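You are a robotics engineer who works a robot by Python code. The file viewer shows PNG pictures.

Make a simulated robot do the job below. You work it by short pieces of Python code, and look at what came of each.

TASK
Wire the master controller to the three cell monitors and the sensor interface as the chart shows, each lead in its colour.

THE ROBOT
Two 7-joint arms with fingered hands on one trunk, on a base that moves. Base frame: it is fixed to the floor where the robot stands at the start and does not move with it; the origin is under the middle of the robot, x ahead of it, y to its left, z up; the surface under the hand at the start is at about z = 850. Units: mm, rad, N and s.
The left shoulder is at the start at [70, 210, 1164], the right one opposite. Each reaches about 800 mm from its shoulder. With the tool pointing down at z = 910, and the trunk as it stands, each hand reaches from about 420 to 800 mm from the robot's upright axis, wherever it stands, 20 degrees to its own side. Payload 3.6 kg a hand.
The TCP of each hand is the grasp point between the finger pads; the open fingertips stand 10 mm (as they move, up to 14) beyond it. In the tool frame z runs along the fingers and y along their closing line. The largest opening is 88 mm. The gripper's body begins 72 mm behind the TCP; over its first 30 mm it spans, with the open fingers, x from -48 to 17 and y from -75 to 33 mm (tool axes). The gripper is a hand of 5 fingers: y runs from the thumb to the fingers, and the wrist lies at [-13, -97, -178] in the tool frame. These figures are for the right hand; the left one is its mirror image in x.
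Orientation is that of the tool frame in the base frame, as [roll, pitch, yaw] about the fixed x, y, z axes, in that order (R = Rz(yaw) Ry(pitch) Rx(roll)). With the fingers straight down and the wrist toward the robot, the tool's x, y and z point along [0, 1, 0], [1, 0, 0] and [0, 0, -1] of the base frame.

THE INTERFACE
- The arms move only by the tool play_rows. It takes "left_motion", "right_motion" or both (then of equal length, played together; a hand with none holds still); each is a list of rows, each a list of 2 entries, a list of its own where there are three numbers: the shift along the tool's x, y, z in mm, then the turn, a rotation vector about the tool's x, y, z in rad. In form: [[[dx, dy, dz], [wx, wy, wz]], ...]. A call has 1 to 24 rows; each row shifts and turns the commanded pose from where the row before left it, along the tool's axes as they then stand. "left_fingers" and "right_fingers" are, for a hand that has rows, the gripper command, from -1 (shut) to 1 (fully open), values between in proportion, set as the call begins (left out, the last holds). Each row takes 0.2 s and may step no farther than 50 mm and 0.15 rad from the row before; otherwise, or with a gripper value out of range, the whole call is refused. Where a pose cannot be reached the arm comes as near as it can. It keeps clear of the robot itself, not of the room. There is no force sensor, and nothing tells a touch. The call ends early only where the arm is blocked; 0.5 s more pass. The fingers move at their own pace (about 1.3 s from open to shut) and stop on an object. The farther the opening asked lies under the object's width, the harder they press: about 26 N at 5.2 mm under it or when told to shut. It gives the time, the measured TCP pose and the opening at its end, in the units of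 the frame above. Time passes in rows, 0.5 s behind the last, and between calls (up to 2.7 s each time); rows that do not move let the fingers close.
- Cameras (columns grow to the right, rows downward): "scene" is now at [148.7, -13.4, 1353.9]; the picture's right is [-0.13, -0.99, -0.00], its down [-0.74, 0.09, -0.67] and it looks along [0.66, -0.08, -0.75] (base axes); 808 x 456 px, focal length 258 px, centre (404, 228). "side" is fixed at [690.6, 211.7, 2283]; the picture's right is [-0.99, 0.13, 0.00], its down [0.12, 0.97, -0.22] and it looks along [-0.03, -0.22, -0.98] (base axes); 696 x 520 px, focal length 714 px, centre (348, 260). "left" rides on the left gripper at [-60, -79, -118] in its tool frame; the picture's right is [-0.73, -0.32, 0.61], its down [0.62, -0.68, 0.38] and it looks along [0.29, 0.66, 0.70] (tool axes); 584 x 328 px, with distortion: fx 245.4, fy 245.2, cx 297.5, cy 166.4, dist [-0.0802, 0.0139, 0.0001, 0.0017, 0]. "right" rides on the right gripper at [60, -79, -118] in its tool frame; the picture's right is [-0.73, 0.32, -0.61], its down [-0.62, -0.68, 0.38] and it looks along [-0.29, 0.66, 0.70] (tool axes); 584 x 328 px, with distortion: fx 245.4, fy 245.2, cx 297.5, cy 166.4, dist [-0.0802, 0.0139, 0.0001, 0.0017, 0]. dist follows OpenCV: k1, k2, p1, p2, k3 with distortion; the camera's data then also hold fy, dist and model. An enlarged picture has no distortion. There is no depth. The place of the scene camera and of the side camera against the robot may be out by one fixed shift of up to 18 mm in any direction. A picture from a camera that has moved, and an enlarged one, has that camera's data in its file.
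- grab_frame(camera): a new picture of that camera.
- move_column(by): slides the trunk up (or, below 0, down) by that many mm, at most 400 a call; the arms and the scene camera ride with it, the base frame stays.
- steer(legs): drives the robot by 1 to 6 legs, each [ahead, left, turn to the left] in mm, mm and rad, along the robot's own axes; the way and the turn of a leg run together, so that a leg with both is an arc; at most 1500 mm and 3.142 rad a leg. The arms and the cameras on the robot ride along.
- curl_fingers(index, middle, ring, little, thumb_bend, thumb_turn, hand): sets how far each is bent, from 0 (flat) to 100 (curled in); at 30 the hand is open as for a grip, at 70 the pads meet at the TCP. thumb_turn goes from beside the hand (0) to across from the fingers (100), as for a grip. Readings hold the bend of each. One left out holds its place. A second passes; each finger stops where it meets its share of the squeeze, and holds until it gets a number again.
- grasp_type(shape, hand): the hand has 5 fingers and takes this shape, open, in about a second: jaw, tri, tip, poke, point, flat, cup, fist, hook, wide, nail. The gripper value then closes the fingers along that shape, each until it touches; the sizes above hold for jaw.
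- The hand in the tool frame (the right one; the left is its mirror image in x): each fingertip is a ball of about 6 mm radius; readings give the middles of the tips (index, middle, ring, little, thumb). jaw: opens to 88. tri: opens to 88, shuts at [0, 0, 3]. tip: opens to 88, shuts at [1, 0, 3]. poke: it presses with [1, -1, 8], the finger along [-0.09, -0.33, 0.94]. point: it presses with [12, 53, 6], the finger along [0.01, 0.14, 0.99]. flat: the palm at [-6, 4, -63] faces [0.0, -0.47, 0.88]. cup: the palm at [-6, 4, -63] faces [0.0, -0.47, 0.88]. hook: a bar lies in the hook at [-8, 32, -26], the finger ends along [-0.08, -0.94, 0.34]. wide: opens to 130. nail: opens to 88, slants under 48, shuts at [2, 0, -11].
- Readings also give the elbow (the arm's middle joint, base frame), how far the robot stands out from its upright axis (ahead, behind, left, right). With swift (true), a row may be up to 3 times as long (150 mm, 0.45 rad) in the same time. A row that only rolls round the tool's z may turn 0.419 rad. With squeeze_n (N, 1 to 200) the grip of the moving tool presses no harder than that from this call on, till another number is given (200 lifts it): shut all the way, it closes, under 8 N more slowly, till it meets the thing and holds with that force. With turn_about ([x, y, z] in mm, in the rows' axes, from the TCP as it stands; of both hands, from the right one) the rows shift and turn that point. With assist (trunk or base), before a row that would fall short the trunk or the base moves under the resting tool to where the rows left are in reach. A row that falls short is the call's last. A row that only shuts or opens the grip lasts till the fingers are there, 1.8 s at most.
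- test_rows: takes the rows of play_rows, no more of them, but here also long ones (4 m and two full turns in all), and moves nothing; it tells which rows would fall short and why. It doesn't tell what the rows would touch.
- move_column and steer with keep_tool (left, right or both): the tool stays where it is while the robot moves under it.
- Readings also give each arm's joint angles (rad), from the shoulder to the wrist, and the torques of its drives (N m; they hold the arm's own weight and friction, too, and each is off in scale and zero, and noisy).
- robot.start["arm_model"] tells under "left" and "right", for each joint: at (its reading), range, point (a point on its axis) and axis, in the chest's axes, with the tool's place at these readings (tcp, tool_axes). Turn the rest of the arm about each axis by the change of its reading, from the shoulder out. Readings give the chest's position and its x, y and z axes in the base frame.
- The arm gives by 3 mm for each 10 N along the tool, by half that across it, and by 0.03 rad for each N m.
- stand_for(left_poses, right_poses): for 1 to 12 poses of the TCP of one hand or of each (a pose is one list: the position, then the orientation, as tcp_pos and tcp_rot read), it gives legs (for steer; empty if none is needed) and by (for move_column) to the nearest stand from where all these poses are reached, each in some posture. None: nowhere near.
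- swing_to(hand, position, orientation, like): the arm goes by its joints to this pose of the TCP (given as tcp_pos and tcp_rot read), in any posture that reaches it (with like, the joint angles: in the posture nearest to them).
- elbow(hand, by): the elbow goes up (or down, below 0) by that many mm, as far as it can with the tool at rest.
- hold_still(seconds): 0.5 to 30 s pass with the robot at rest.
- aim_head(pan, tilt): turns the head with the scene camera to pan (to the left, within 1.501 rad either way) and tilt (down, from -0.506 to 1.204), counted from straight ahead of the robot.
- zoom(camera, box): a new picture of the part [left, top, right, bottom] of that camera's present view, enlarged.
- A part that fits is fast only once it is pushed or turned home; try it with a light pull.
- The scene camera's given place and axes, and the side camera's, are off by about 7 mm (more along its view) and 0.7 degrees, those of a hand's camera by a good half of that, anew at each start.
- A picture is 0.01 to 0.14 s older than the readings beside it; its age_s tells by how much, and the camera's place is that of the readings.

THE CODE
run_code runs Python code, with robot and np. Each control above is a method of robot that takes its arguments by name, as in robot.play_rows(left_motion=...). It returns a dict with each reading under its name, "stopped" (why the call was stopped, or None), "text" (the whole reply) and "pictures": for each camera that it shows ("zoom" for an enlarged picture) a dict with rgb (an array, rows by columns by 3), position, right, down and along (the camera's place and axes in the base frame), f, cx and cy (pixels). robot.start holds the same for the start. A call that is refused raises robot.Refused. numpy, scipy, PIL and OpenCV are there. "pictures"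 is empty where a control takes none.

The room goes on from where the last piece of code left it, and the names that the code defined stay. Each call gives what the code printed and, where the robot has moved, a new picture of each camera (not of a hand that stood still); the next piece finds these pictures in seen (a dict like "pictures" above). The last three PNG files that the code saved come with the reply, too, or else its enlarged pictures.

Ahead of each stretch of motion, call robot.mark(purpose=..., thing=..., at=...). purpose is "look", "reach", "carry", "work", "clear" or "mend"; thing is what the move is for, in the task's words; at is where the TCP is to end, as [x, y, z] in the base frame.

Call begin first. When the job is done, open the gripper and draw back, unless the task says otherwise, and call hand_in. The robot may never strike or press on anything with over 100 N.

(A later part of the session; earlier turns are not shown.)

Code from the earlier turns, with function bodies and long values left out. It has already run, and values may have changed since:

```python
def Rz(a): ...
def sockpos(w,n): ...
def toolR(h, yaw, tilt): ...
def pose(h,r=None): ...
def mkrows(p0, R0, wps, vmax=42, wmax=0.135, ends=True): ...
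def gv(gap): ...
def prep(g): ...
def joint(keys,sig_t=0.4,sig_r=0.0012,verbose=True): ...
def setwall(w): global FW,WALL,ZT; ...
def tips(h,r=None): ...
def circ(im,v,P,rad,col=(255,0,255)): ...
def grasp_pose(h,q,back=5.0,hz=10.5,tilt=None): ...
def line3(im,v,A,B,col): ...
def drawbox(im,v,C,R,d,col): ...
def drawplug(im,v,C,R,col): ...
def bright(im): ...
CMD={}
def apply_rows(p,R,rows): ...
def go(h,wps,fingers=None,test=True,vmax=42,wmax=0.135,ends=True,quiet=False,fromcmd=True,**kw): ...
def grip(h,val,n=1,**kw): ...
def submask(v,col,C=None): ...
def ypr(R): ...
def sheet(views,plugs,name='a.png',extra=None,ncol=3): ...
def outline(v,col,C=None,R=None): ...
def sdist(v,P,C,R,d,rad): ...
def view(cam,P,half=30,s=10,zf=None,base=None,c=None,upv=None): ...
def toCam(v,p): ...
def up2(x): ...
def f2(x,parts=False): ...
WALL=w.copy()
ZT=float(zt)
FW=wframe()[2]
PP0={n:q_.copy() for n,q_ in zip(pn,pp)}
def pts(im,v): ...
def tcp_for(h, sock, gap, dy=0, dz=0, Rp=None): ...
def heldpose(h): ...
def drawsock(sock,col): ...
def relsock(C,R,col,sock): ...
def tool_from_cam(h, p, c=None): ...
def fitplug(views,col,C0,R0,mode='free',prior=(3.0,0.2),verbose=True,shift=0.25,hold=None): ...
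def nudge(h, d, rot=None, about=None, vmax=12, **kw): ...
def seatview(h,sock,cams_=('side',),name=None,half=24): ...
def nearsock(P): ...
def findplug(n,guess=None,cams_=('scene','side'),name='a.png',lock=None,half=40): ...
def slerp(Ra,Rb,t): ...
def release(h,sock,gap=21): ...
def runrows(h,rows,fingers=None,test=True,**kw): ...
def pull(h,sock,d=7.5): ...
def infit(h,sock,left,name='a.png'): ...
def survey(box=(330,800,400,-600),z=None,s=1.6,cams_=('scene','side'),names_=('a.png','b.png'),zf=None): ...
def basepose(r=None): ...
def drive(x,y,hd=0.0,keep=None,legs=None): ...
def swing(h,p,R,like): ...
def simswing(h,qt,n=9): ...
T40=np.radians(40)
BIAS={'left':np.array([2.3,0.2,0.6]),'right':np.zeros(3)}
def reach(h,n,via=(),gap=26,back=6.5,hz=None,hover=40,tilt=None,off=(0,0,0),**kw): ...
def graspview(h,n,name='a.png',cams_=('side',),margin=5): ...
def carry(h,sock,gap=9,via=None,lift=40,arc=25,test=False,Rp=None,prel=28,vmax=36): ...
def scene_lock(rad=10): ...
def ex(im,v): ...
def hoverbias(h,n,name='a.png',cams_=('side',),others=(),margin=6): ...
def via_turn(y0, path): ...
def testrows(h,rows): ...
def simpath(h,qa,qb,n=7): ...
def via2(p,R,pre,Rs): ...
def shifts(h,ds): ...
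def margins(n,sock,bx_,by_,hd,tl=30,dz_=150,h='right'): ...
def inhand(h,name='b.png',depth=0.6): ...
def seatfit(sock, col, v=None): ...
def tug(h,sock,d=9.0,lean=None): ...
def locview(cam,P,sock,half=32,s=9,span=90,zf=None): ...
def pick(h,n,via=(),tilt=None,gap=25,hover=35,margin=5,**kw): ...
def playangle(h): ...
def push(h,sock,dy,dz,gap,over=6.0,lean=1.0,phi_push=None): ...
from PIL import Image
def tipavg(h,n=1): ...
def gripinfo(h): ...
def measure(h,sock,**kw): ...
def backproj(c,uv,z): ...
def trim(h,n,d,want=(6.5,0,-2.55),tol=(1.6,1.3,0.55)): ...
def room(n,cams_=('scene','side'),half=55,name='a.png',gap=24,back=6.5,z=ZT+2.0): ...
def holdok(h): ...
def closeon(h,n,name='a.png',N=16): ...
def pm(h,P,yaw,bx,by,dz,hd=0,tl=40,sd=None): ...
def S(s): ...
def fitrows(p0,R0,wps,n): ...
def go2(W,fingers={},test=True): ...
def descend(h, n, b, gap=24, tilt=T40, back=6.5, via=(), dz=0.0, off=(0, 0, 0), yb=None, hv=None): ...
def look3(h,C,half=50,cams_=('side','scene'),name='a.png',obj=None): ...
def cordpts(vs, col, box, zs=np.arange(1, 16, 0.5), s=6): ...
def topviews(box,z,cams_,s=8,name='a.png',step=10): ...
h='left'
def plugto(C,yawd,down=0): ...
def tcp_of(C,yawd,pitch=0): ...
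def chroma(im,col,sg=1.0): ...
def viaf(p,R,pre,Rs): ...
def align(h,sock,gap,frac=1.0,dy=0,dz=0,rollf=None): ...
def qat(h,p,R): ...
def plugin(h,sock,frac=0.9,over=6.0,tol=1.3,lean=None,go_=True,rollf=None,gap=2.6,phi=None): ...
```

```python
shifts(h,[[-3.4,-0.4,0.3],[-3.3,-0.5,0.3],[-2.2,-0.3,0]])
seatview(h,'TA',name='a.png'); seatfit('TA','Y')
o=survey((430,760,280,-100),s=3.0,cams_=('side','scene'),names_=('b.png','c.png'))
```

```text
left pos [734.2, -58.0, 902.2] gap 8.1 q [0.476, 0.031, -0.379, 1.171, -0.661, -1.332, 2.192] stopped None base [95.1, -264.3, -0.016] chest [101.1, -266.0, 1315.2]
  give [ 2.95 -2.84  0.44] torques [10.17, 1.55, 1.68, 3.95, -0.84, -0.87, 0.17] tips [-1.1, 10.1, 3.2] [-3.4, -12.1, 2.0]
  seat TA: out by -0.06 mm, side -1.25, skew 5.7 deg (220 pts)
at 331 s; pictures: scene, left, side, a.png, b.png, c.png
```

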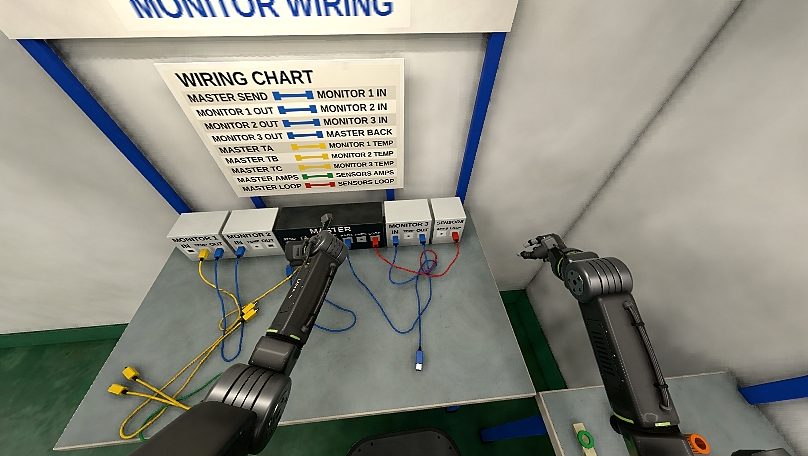

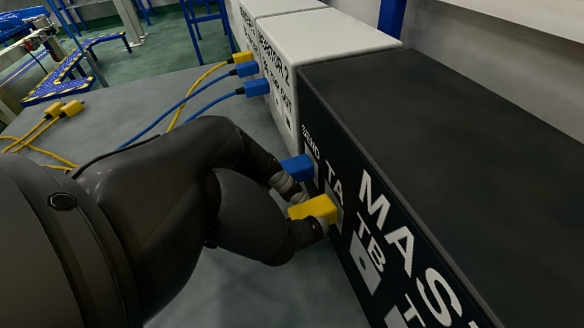

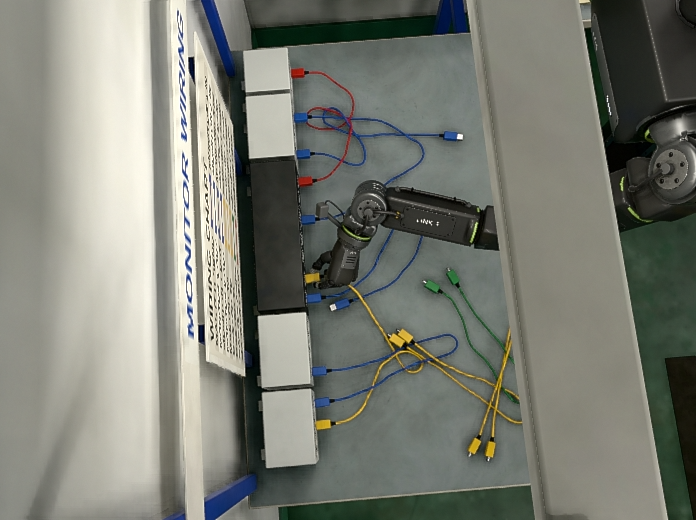

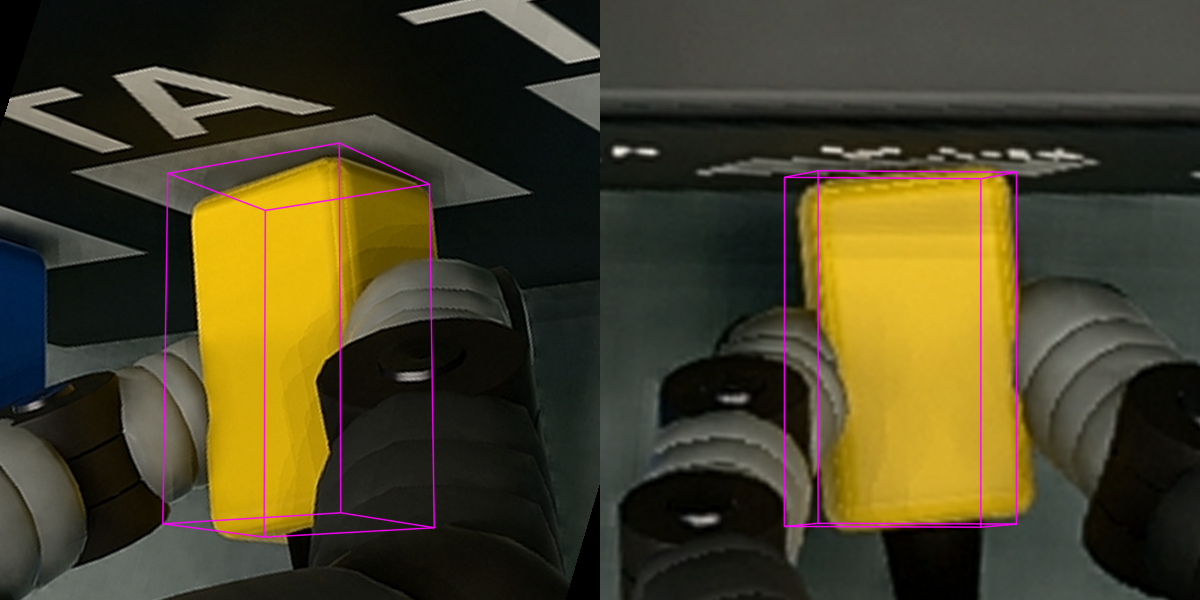

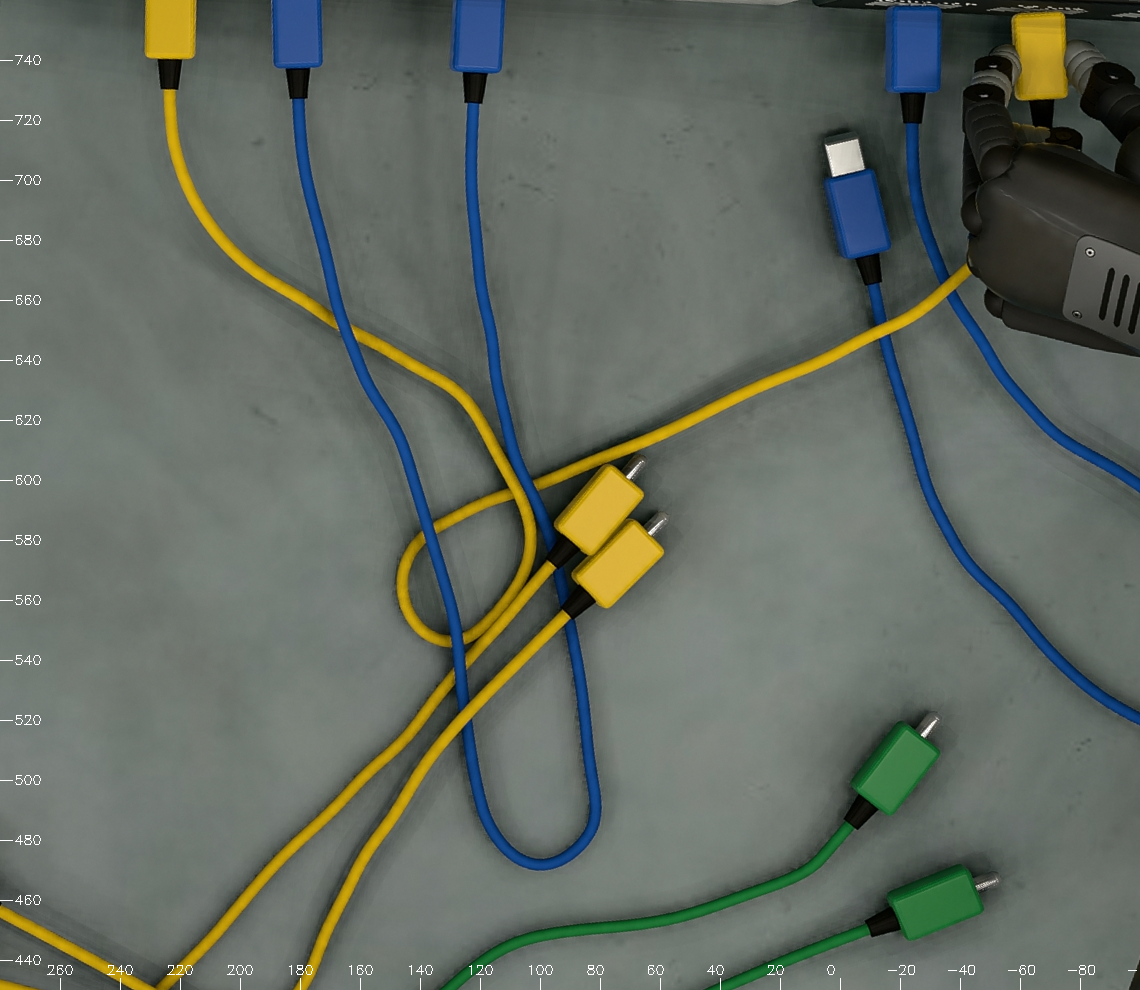

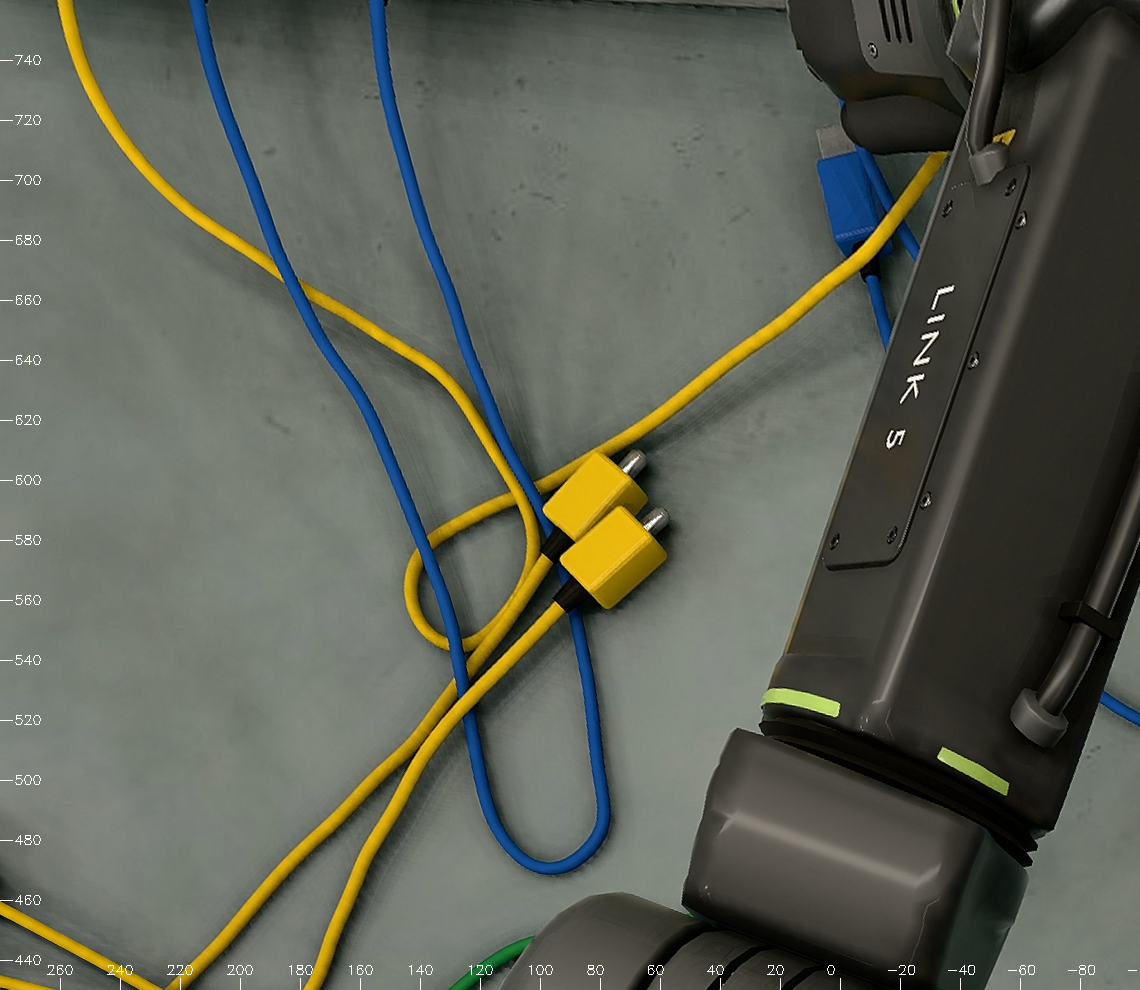

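```python
h='left'
topviews((535,625,130,45),7,('side','scene'),s=6.5,name='b.png')
via=release(h,'TA',gap=21)
Rg=toolR(h,np.radians(-45),T40); Pb=np.array([557.5,87.5,ZT+10.3])
robot.mark(purpose='reach',thing='plug of the yellow lead',at=Pb.tolist())
p,R=via[-1]
go(h,via+[(np.array([630,25,945]),slerp(R,Rg,0.6)),(Pb+[-1,1,26],Rg)])
seatfit('TA','Y'); seatview(None,'TA',cams_=('side','scene'),name='c.png')
```

```text
scene feats 35 rms 0.07 corr [-0.25  0.32 -0.5 ] [ 0.01  0.   -0.  ]
released gap 20.8 [732.5, -57.2, 903.5]
left pos [556.3, 85.9, 887.1] gap 21.9 q [-0.361, 0.719, -0.03, 1.831, 0.209, -0.539, 1.529] stopped None base [94.9, -264.3, -0.016] chest [99.3, -264.6, 1317.0]
  err [-0.2  -2.6   0.52] [-0.29 -0.19  0.16] 9 rows
  seat TA: out by 0.20 mm, side 0.21, skew 1.4 deg (308 pts)
at 335 s; pictures: scene, left, side, b.png, c.png
```

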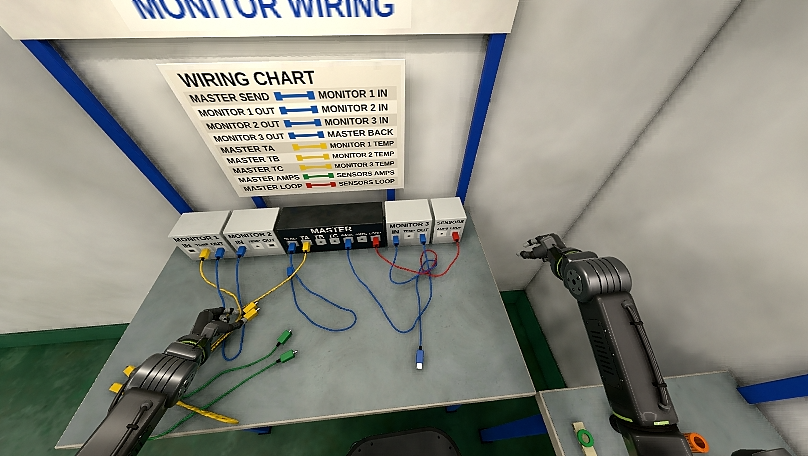

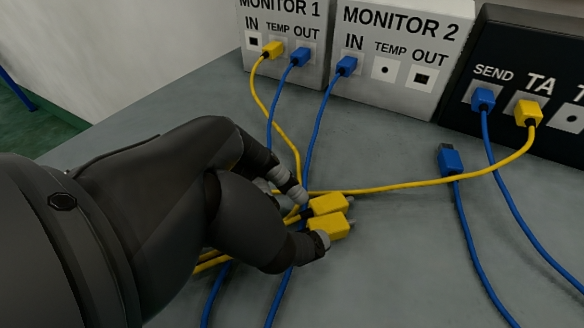

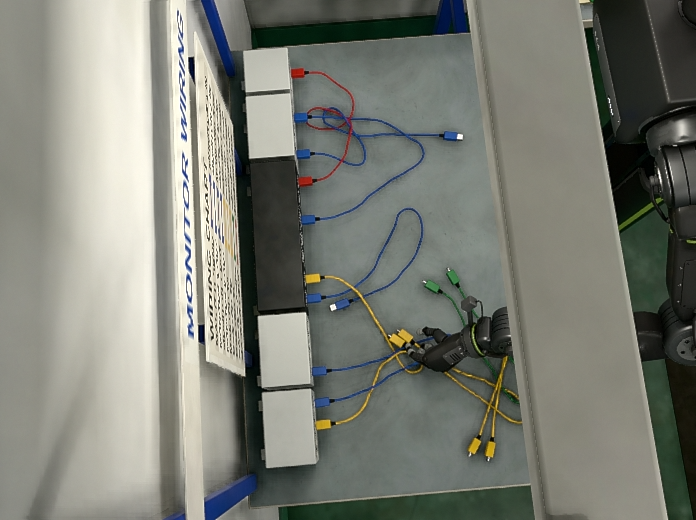

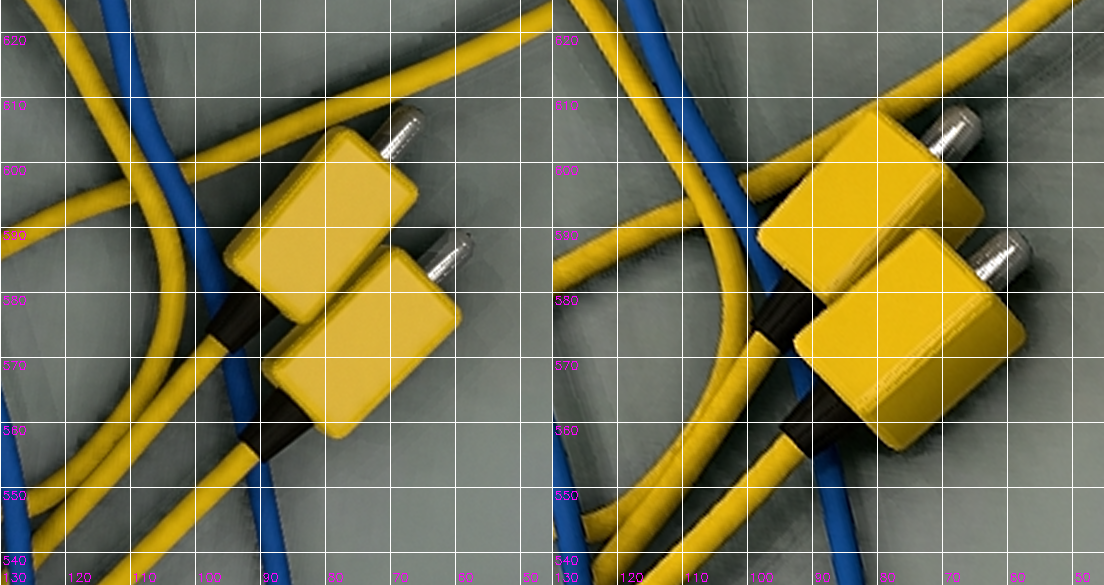

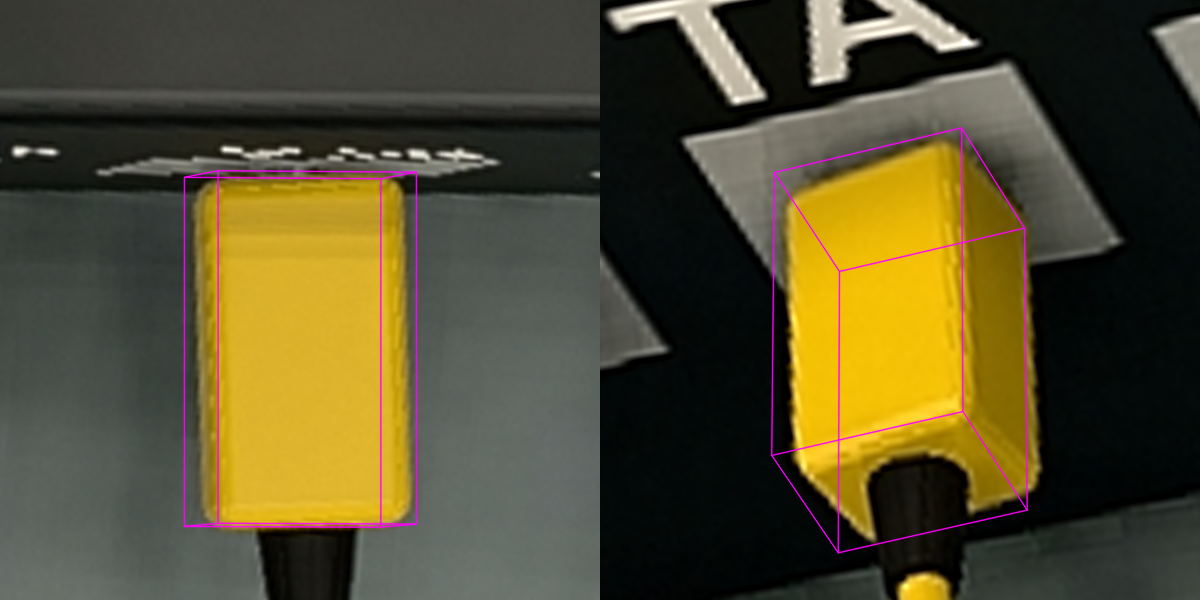

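```python
def seat3(sock,col,lk=None,show=None):
    C0=sockpos(WALL,sock)-FW*14; R0=Rz(WALL[3]); b_,c_=lk or scene_lock()
    vs=[view('side',C0,26,11),view('scene',C0,26,11,base=b_,c=c_)]
    for v in vs: v['margin']=3.5
    C,R=fitplug(vs,col,C0,R0,prior=(1.5,0.2),verbose=False,shift=0.1)
    F=C+R[:,0]*14.025; e=Rz(WALL[3]).T@(F-sockpos(WALL,sock)); a=ypr(Rz(WALL[3]).T@R)
    print(sock,'front face vs socket',e,'ypr',a)
    return vs,(C,R,col)
lk=scene_lock(); out=[]
for s_,c_ in (('TA','Y'),('SEND','B'),('M1T','Y'),('LOOP','R'),('SL','R'),('BACK','B'),('M2IN','B')):
    seatfit(s_,c_); out.append(seat3(s_,c_,lk))
ims=[]
for s_ in ('TA','LOOP','M1T','SL'):
    v=view('side',sockpos(WALL,s_)-FW*4,12,12.5,upv=FW); ims.append(bright(v['rgb'])[:300,:300])
v=view('left',sockpos(WALL,'TA')-FW*8,24,12.5,zf=6,upv=FW); v2=view('left',sockpos(WALL,'M1T')-FW*8,24,12.5,zf=6,upv=FW)
Image.fromarray(np.vstack([np.hstack(ims),np.hstack([bright(v['rgb'])[:600,:600],bright(v2['rgb'])[:600,:600]])])).save('a.png')
```

```text
scene feats 40 rms 0.06 corr [-0.31  0.29 -0.55] [-0.    0.   -0.01]
  seat TA: out by 0.20 mm, side 0.21, skew 1.4 deg (305 pts)
TA front face vs socket [-0.18  0.1  -0.49] ypr [ 1.79 -0.25 -6.93]
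  seat SEND: out by -0.31 mm, side -0.44, skew 2.0 deg (313 pts)
SEND front face vs socket [ 0.28  0.03 -0.37] ypr [1.98 0.1  1.3 ]
  seat M1T: out by -0.33 mm, side -0.55, skew 1.6 deg (305 pts)
M1T front face vs socket [ 0.22 -0.04 -0.55] ypr [ 1.65 -1.04 -2.14]
  seat LOOP: out by -0.08 mm, side 0.07, skew 2.5 deg (322 pts)
LOOP front face vs socket [ 0.23  0.12 -0.5 ] ypr [1.75 1.13 0.28]
  seat SL: out by 0.14 mm, side 1.47, skew 0.6 deg (325 pts)
SL front face vs socket [ 0.04  0.64 -0.54] ypr [-0.28  1.34  1.31]
  seat BACK: out by -0.24 mm, side 0.44, skew 0.7 deg (320 pts)
BACK front face vs socket [ 0.36  0.3  -0.64] ypr [ 0.73 -0.38  1.63]
  seat M2IN: out by -0.36 mm, side 0.21, skew -0.7 deg (298 pts)
M2IN front face vs socket [ 0.3   0.22 -0.45] ypr [-0.51 -0.05  1.6 ]
at 335 s; pictures: a.png
```

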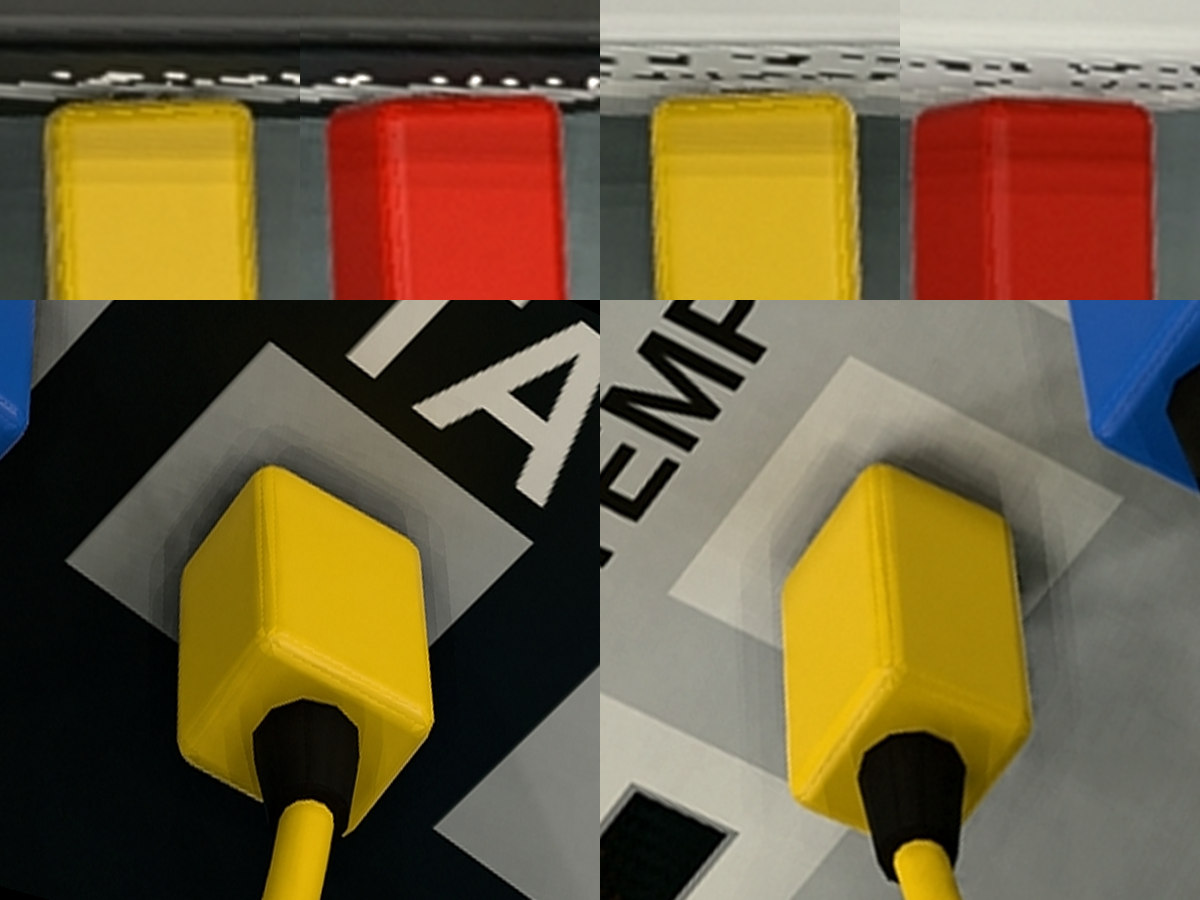

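```python
v=locview(h,sockpos(WALL,'M2T'),'M2T',span=130); pw,Rw=tool_from_cam(h,v['base'],v['c']); bw=pw-CMD[h][0]+[0,0,-1.0]; print('bias',bw)
u=Rz(np.radians(-46))[:,0]; w=Rz(np.radians(-46))[:,1]
Mid=np.array([572.5,74.5,ZT+9.8])-19.8*u-1.6*w
Rg=toolR(h,np.radians(-46),T40); Pc=Mid-Rg@np.array([-0.7,0,2.6])-bw
p,R=CMD[h]; print(Pc-p)
rows=mkrows(p,R,[(Pc+[0,0,17],Rg)],vmax=10,ends=False); p1,R1=apply_rows(p,R,rows)
rows+=[[[0,0,0],[0,0,0]]]*0+[[(R1.T@np.array([0,0,-17*f_])).tolist(),[0,0,0]] for f_ in(0.35,0.35,0.2,0.1)]
runrows(h,rows,gv(9)); print(tips(h)[[0,4]])
vs=look3(h,np.array([565,85,ZT+7]),half=35)
```

```text
left wall feats 11 11 rms 0.1 corr [-0.58 -0.49  0.78] [-0.02  0.18  0.07]
bias [ 0.93 -2.18  0.03]
[ -1.37   2.91 -24.99]
left pos [556.1, 89.9, 862.7] gap 9.2 q [-0.337, 0.705, -0.068, 1.737, 0.213, -0.456, 1.499] stopped None base [94.8, -264.3, -0.016] chest [99.1, -264.7, 1317.0]
[[565.9   94.45 860.36]
 [549.19  81.94 862.27]]
  scene feats 40 rms 0.07 corr [-0.34  0.26 -0.58] [-0.  0. -0.]
at 337 s; pictures: scene, left, side, a.png
```

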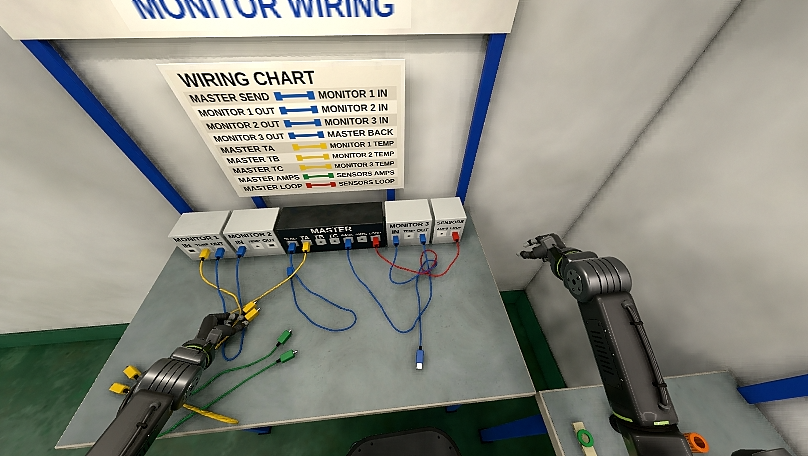

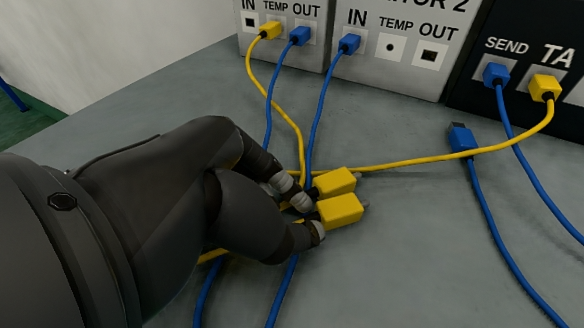

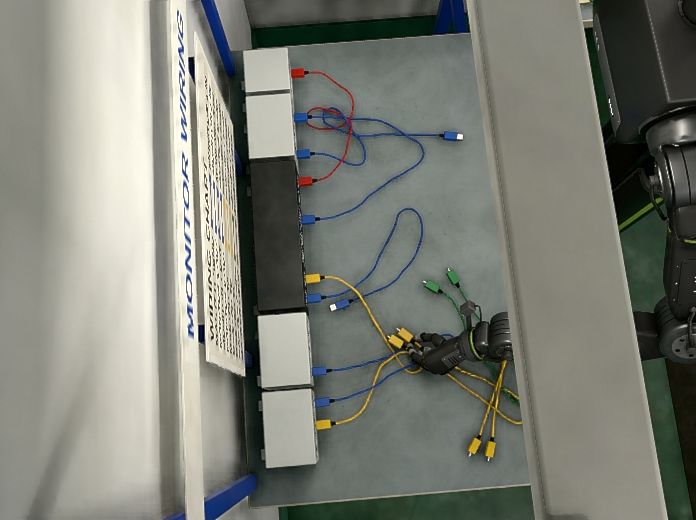

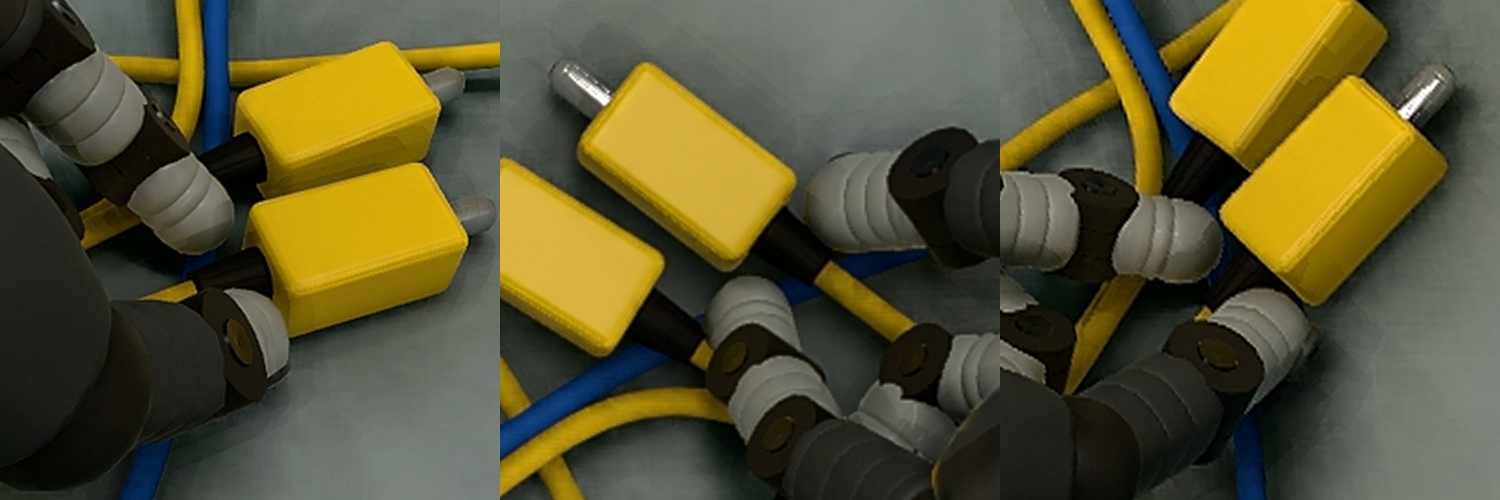

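```python
p,R=CMD[h]; go(h,[(p+[0,0,-1.8],R)],quiet=True)
grip(h,-1,n=1,squeeze_n=8)
p,R=CMD[h]; R2=Rz(np.radians(-4))@R
robot.mark(purpose='work',thing='yellow plug, drawn aside from its mate',at=(p+[-15,-42,0]).tolist())
go(h,[(p+[-5,-9,1.5],R),(p+[-12,-29,1.5],slerp(R,R2,0.7)),(p+[-15,-42,-0.5],R2)],vmax=11)
vs=look3(h,np.array([565,60,ZT+7]),half=55)
```

```text
err [ 1.17 -2.6   1.6 ] [-0.25 -0.39  0.17] 1 rows
gap 0.9 tips [-1.2, 7.3, 4.4] [0.5, -6.5, 1.8] pos [556.5, 90.2, 861.8] None
left pos [539.3, 49.5, 859.5] gap 0.0 q [-0.375, 0.656, -0.091, 1.819, 0.161, -0.482, 1.468] stopped None base [94.8, -264.3, -0.016] chest [98.9, -264.7, 1317.0]
  err [-0.83  0.1   0.2 ] [ 0.05 -0.05  0.41] 5 rows
  scene feats 40 rms 0.06 corr [-0.26  0.27 -0.57] [ 0.  0. -0.]
at 340 s; pictures: scene, left, side, a.png
```

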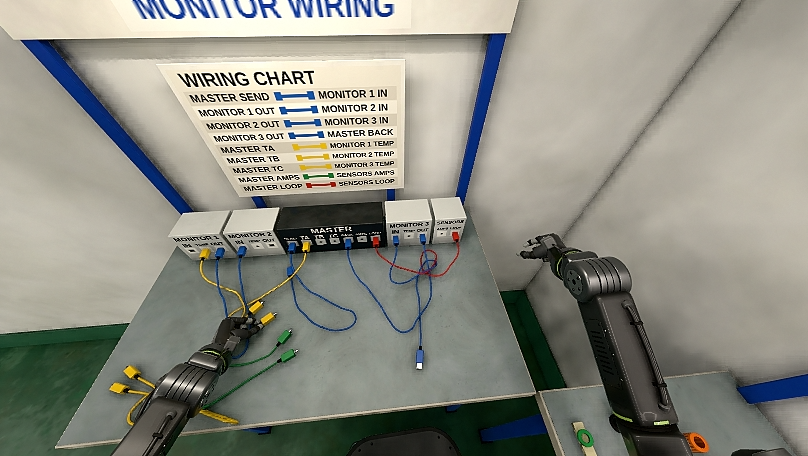

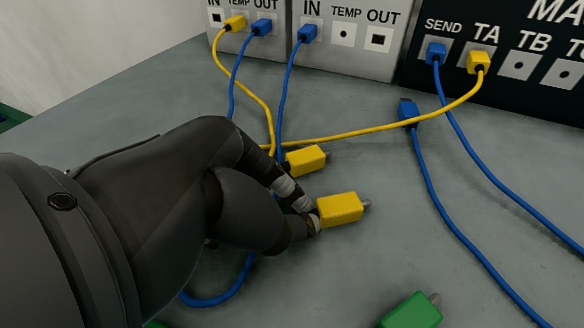

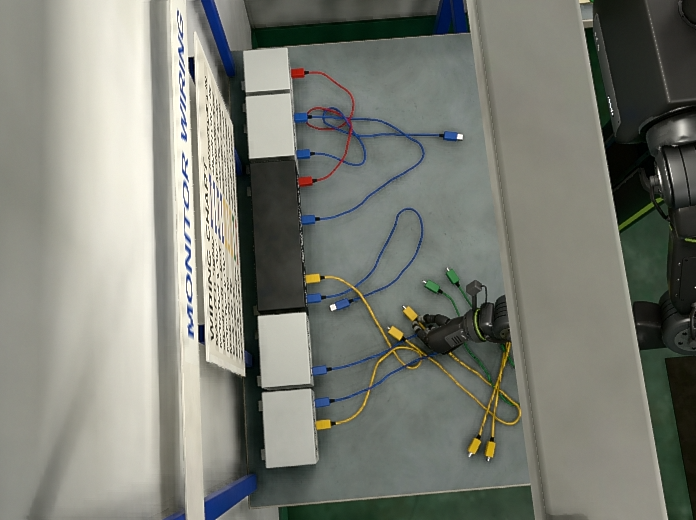

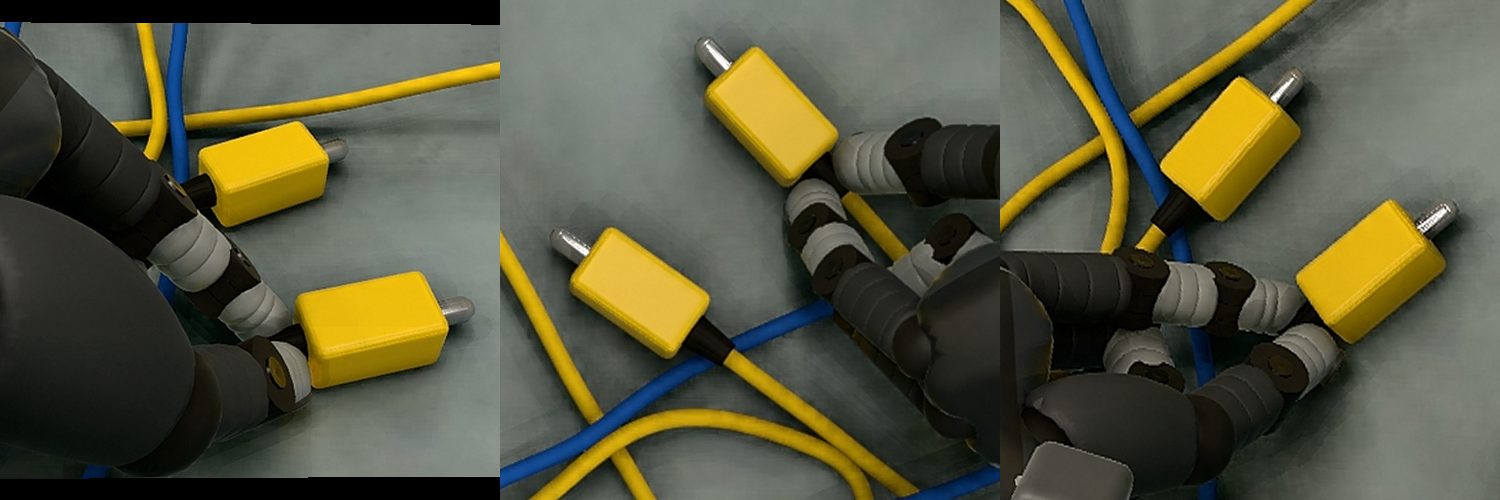

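```python
findplug('Y2a',guess=(601,66,-44),cams_=('side','scene'),name='b.png')
room('Y2a',cams_=('side','scene'),half=45,gap=21,back=6.0)
```

```text
scene feats 40 rms 0.06 corr [-0.26  0.27 -0.57] [ 0.  0. -0.]
  fit [('side', 244, 0.14), ('scene', 269, 0.07)] shifts [ 0.03  0.02  0.02 -0.05]
Y2a [590.57  66.26 857.38] yaw -43.5 | free fit [590.55  66.33 857.27] [-43.05   1.87   1.77]
  scene feats 40 rms 0.06 corr [-0.26  0.27 -0.57] [ 0.  0. -0.]
at 340 s; pictures: b.png, a.png
```

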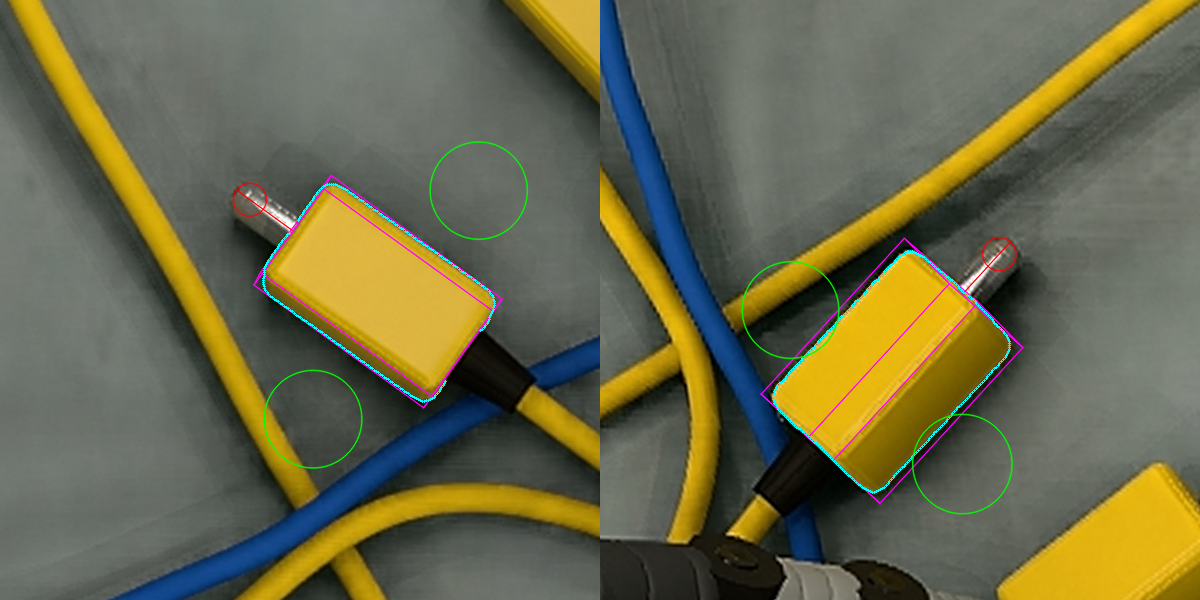

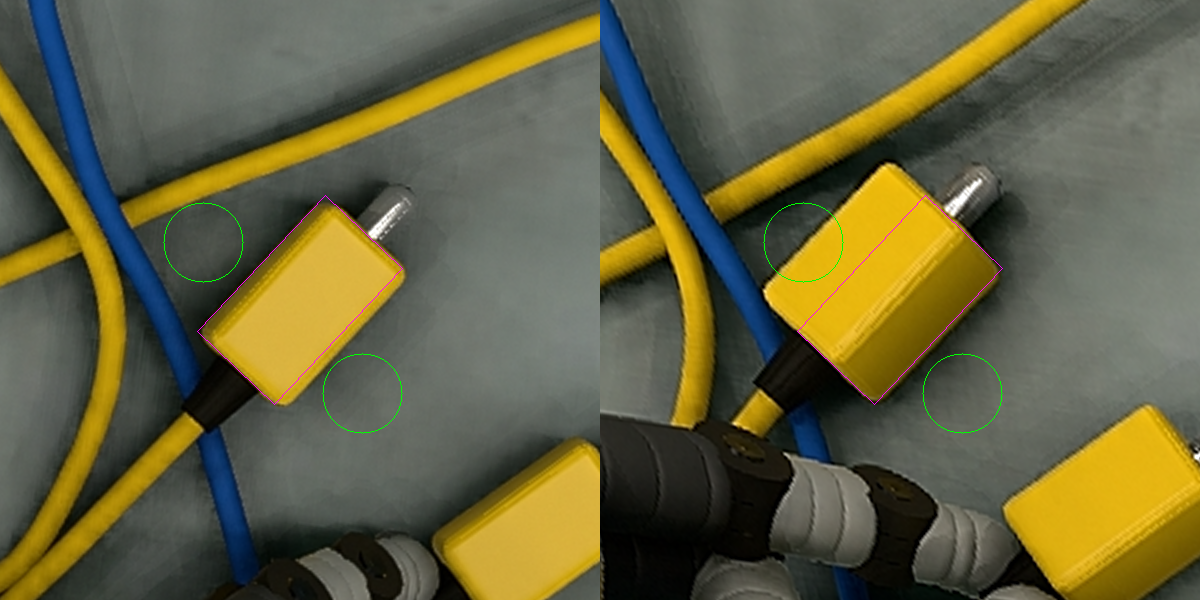

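```python
grip(h,gv(20.5),n=1,squeeze_n=200)
n='Y2a'; q=PP0[n]; Pg,Rg=grasp_pose(h,q,6.0,9.6,T40); p,R=CMD[h]
descend(h,n,np.array([0.6,-1.0,0.8]),gap=None,back=6.0,via=[(p+[0,2,20],R)],hv=22,off=(0,-0.5,0))
d=graspview(h,n,'c.png',margin=4); print(tips(h)[[0,4]])
```

```text
gap 23.2 tips [-0.6, 15.7, 4.0] [-0.3, -18.0, 3.2] pos [539.3, 49.3, 859.1] None
left pos [585.7, 70.4, 860.9] gap 22.3 q [-0.209, 0.674, -0.147, 1.682, 0.206, -0.503, 1.478] stopped None base [94.9, -264.3, -0.016] chest [99.0, -264.6, 1315.1]
  fit [('left', 188, 0.03)] shifts [ 0. -0.]
  plug in tool [-1.98 -0.04  6.6 ] | plug minus TCP (plug axes) [ 5.74 -0.36 -3.79] | seen minus known [-0.93 -0.27 -0.49] dyaw 0.9
[[599.2   78.97 858.23]
 [575.91  56.45 859.46]]
at 343 s; pictures: scene, left, side, c.png
```

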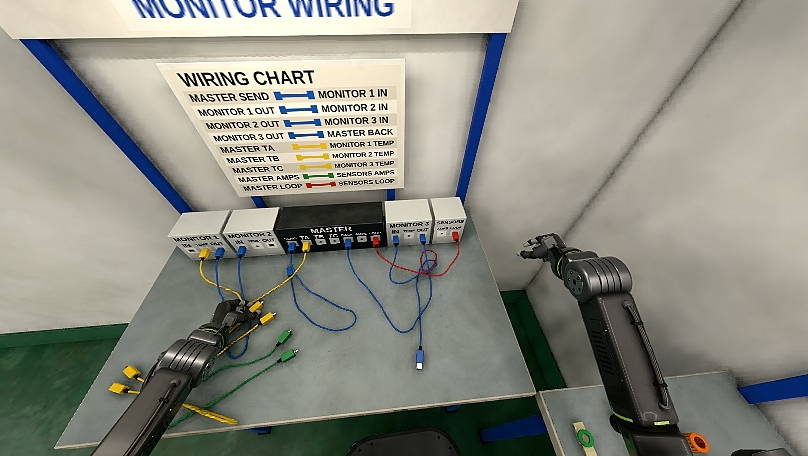

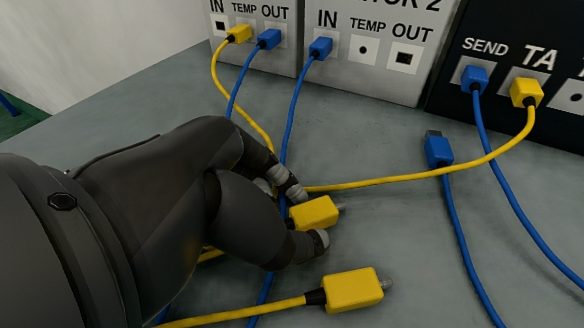

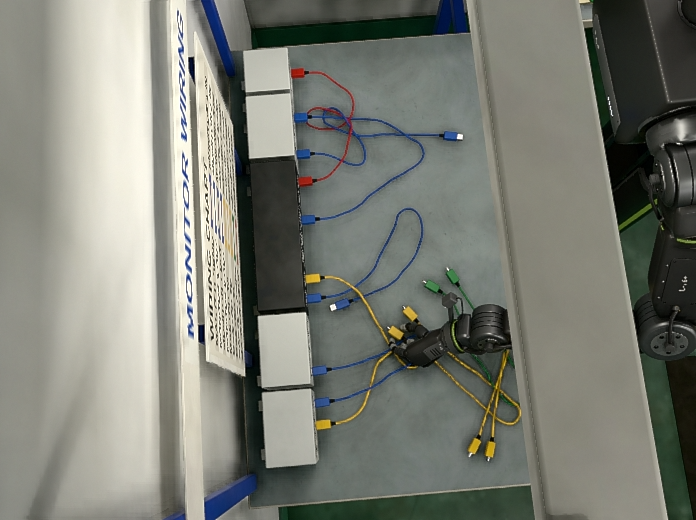

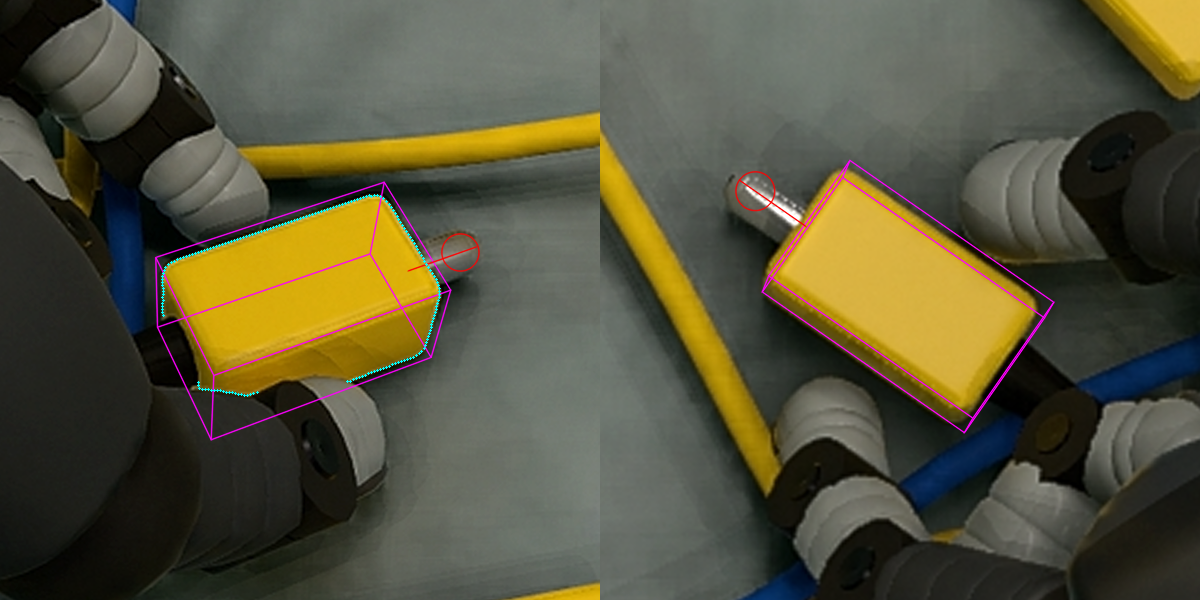

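```python
trim(h,n,d,want=(5.8,-0.3,-1.9),tol=(1.8,1.5,0.6)); closeon(h,n,'b.png',N=200)
```

```text
err [ 0.01 -0.92  3.35] [-0.04  0.06 -0.22] 1 rows
gap 10.2 tips [-1.3, 11.6, 3.1] [-1.3, -11.3, 3.2] pos [585.5, 70.3, 857.9] None
  fit [('left', 179, 0.04)] shifts [-0.  0.]
  held [-2.7   1.28  6.08] was [-3.23  0.02  5.19] turned [-2.41 -0.15 -0.22]
  tips in plug axes: index [-2.31 10.44  1.78] thumb [ -3.78 -12.39   0.78] play 4.4 gap 10.2
at 345 s; pictures: scene, left, side, b.png
```

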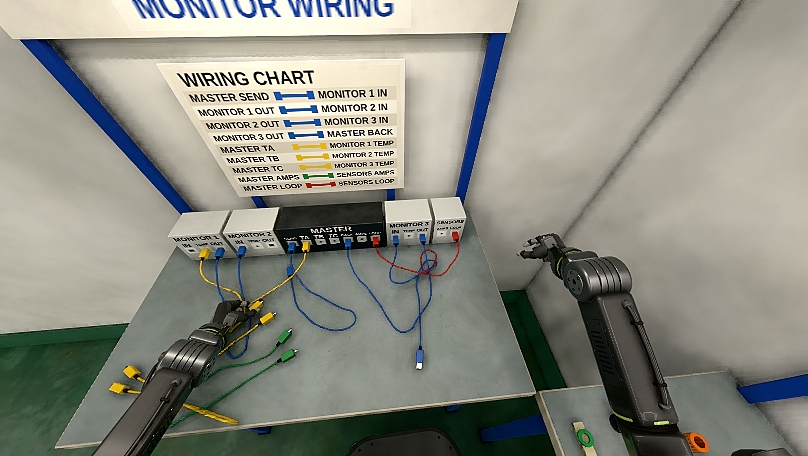

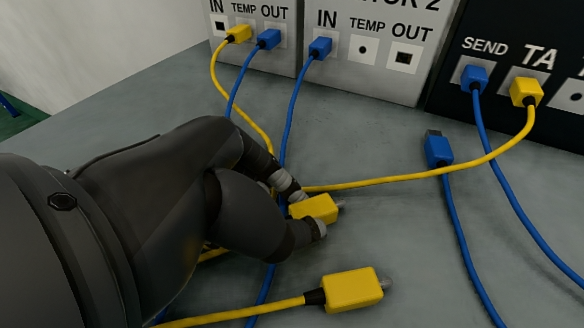

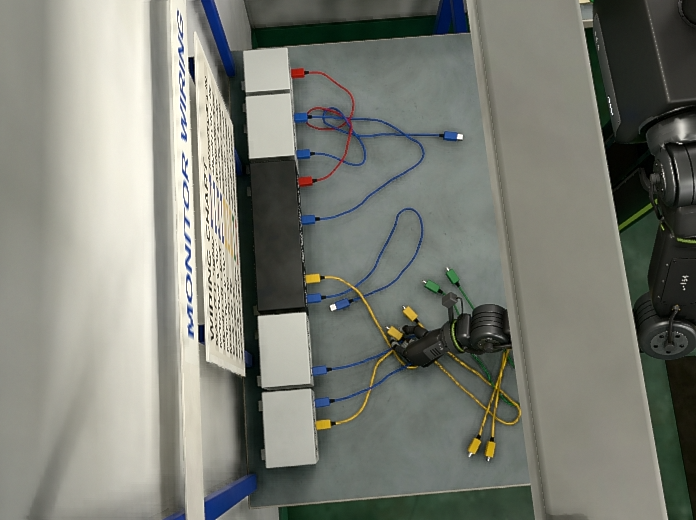

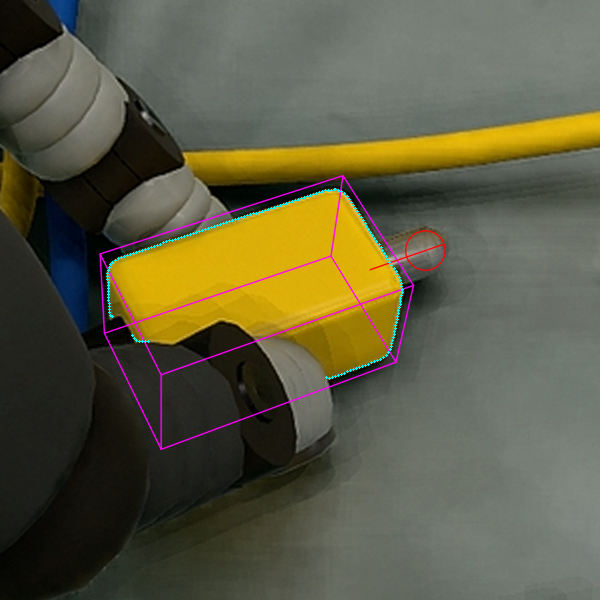

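```python
BIAS['left']=np.array([1.2,-1.3,2.0])
carry(h,'M2T',gap=7,lift=32,arc=6,prel=22,vmax=32)
measure(h,'M2T',prior=(1.2,0.14),margin=3.5,depth=0.5)
```

```text
left pos [722.7, 83.9, 902.5] gap 10.3 q [0.319, 0.218, -0.101, 1.321, -0.532, -1.021, 1.951] stopped None base [94.9, -264.3, -0.016] chest [100.4, -265.6, 1315.1]
   left wall feats 8 8 rms 0.11 corr [-0.27 -0.4  -1.11] [-0.03  0.13 -0.11]
  as held: [-7.68 -0.8   0.48] [-0.18 -0.01 -0.09]
  fit [('left', 185, 0.03)] shifts [ 0. -0.]
  TIP vs socket [-8.21 -2.46  1.87] ypr [-5.03 -4.53 -1.8 ] | moved in hand [0.59 0.25 0.1 ] turned [-1.91 -4.44 -4.93]
  tips in plug axes: index [-3.09 11.6   0.92] thumb [ -3.35 -12.36   2.1 ] play 1.7 gap 10.3
at 348 s; pictures: scene, left, side, a.png
```

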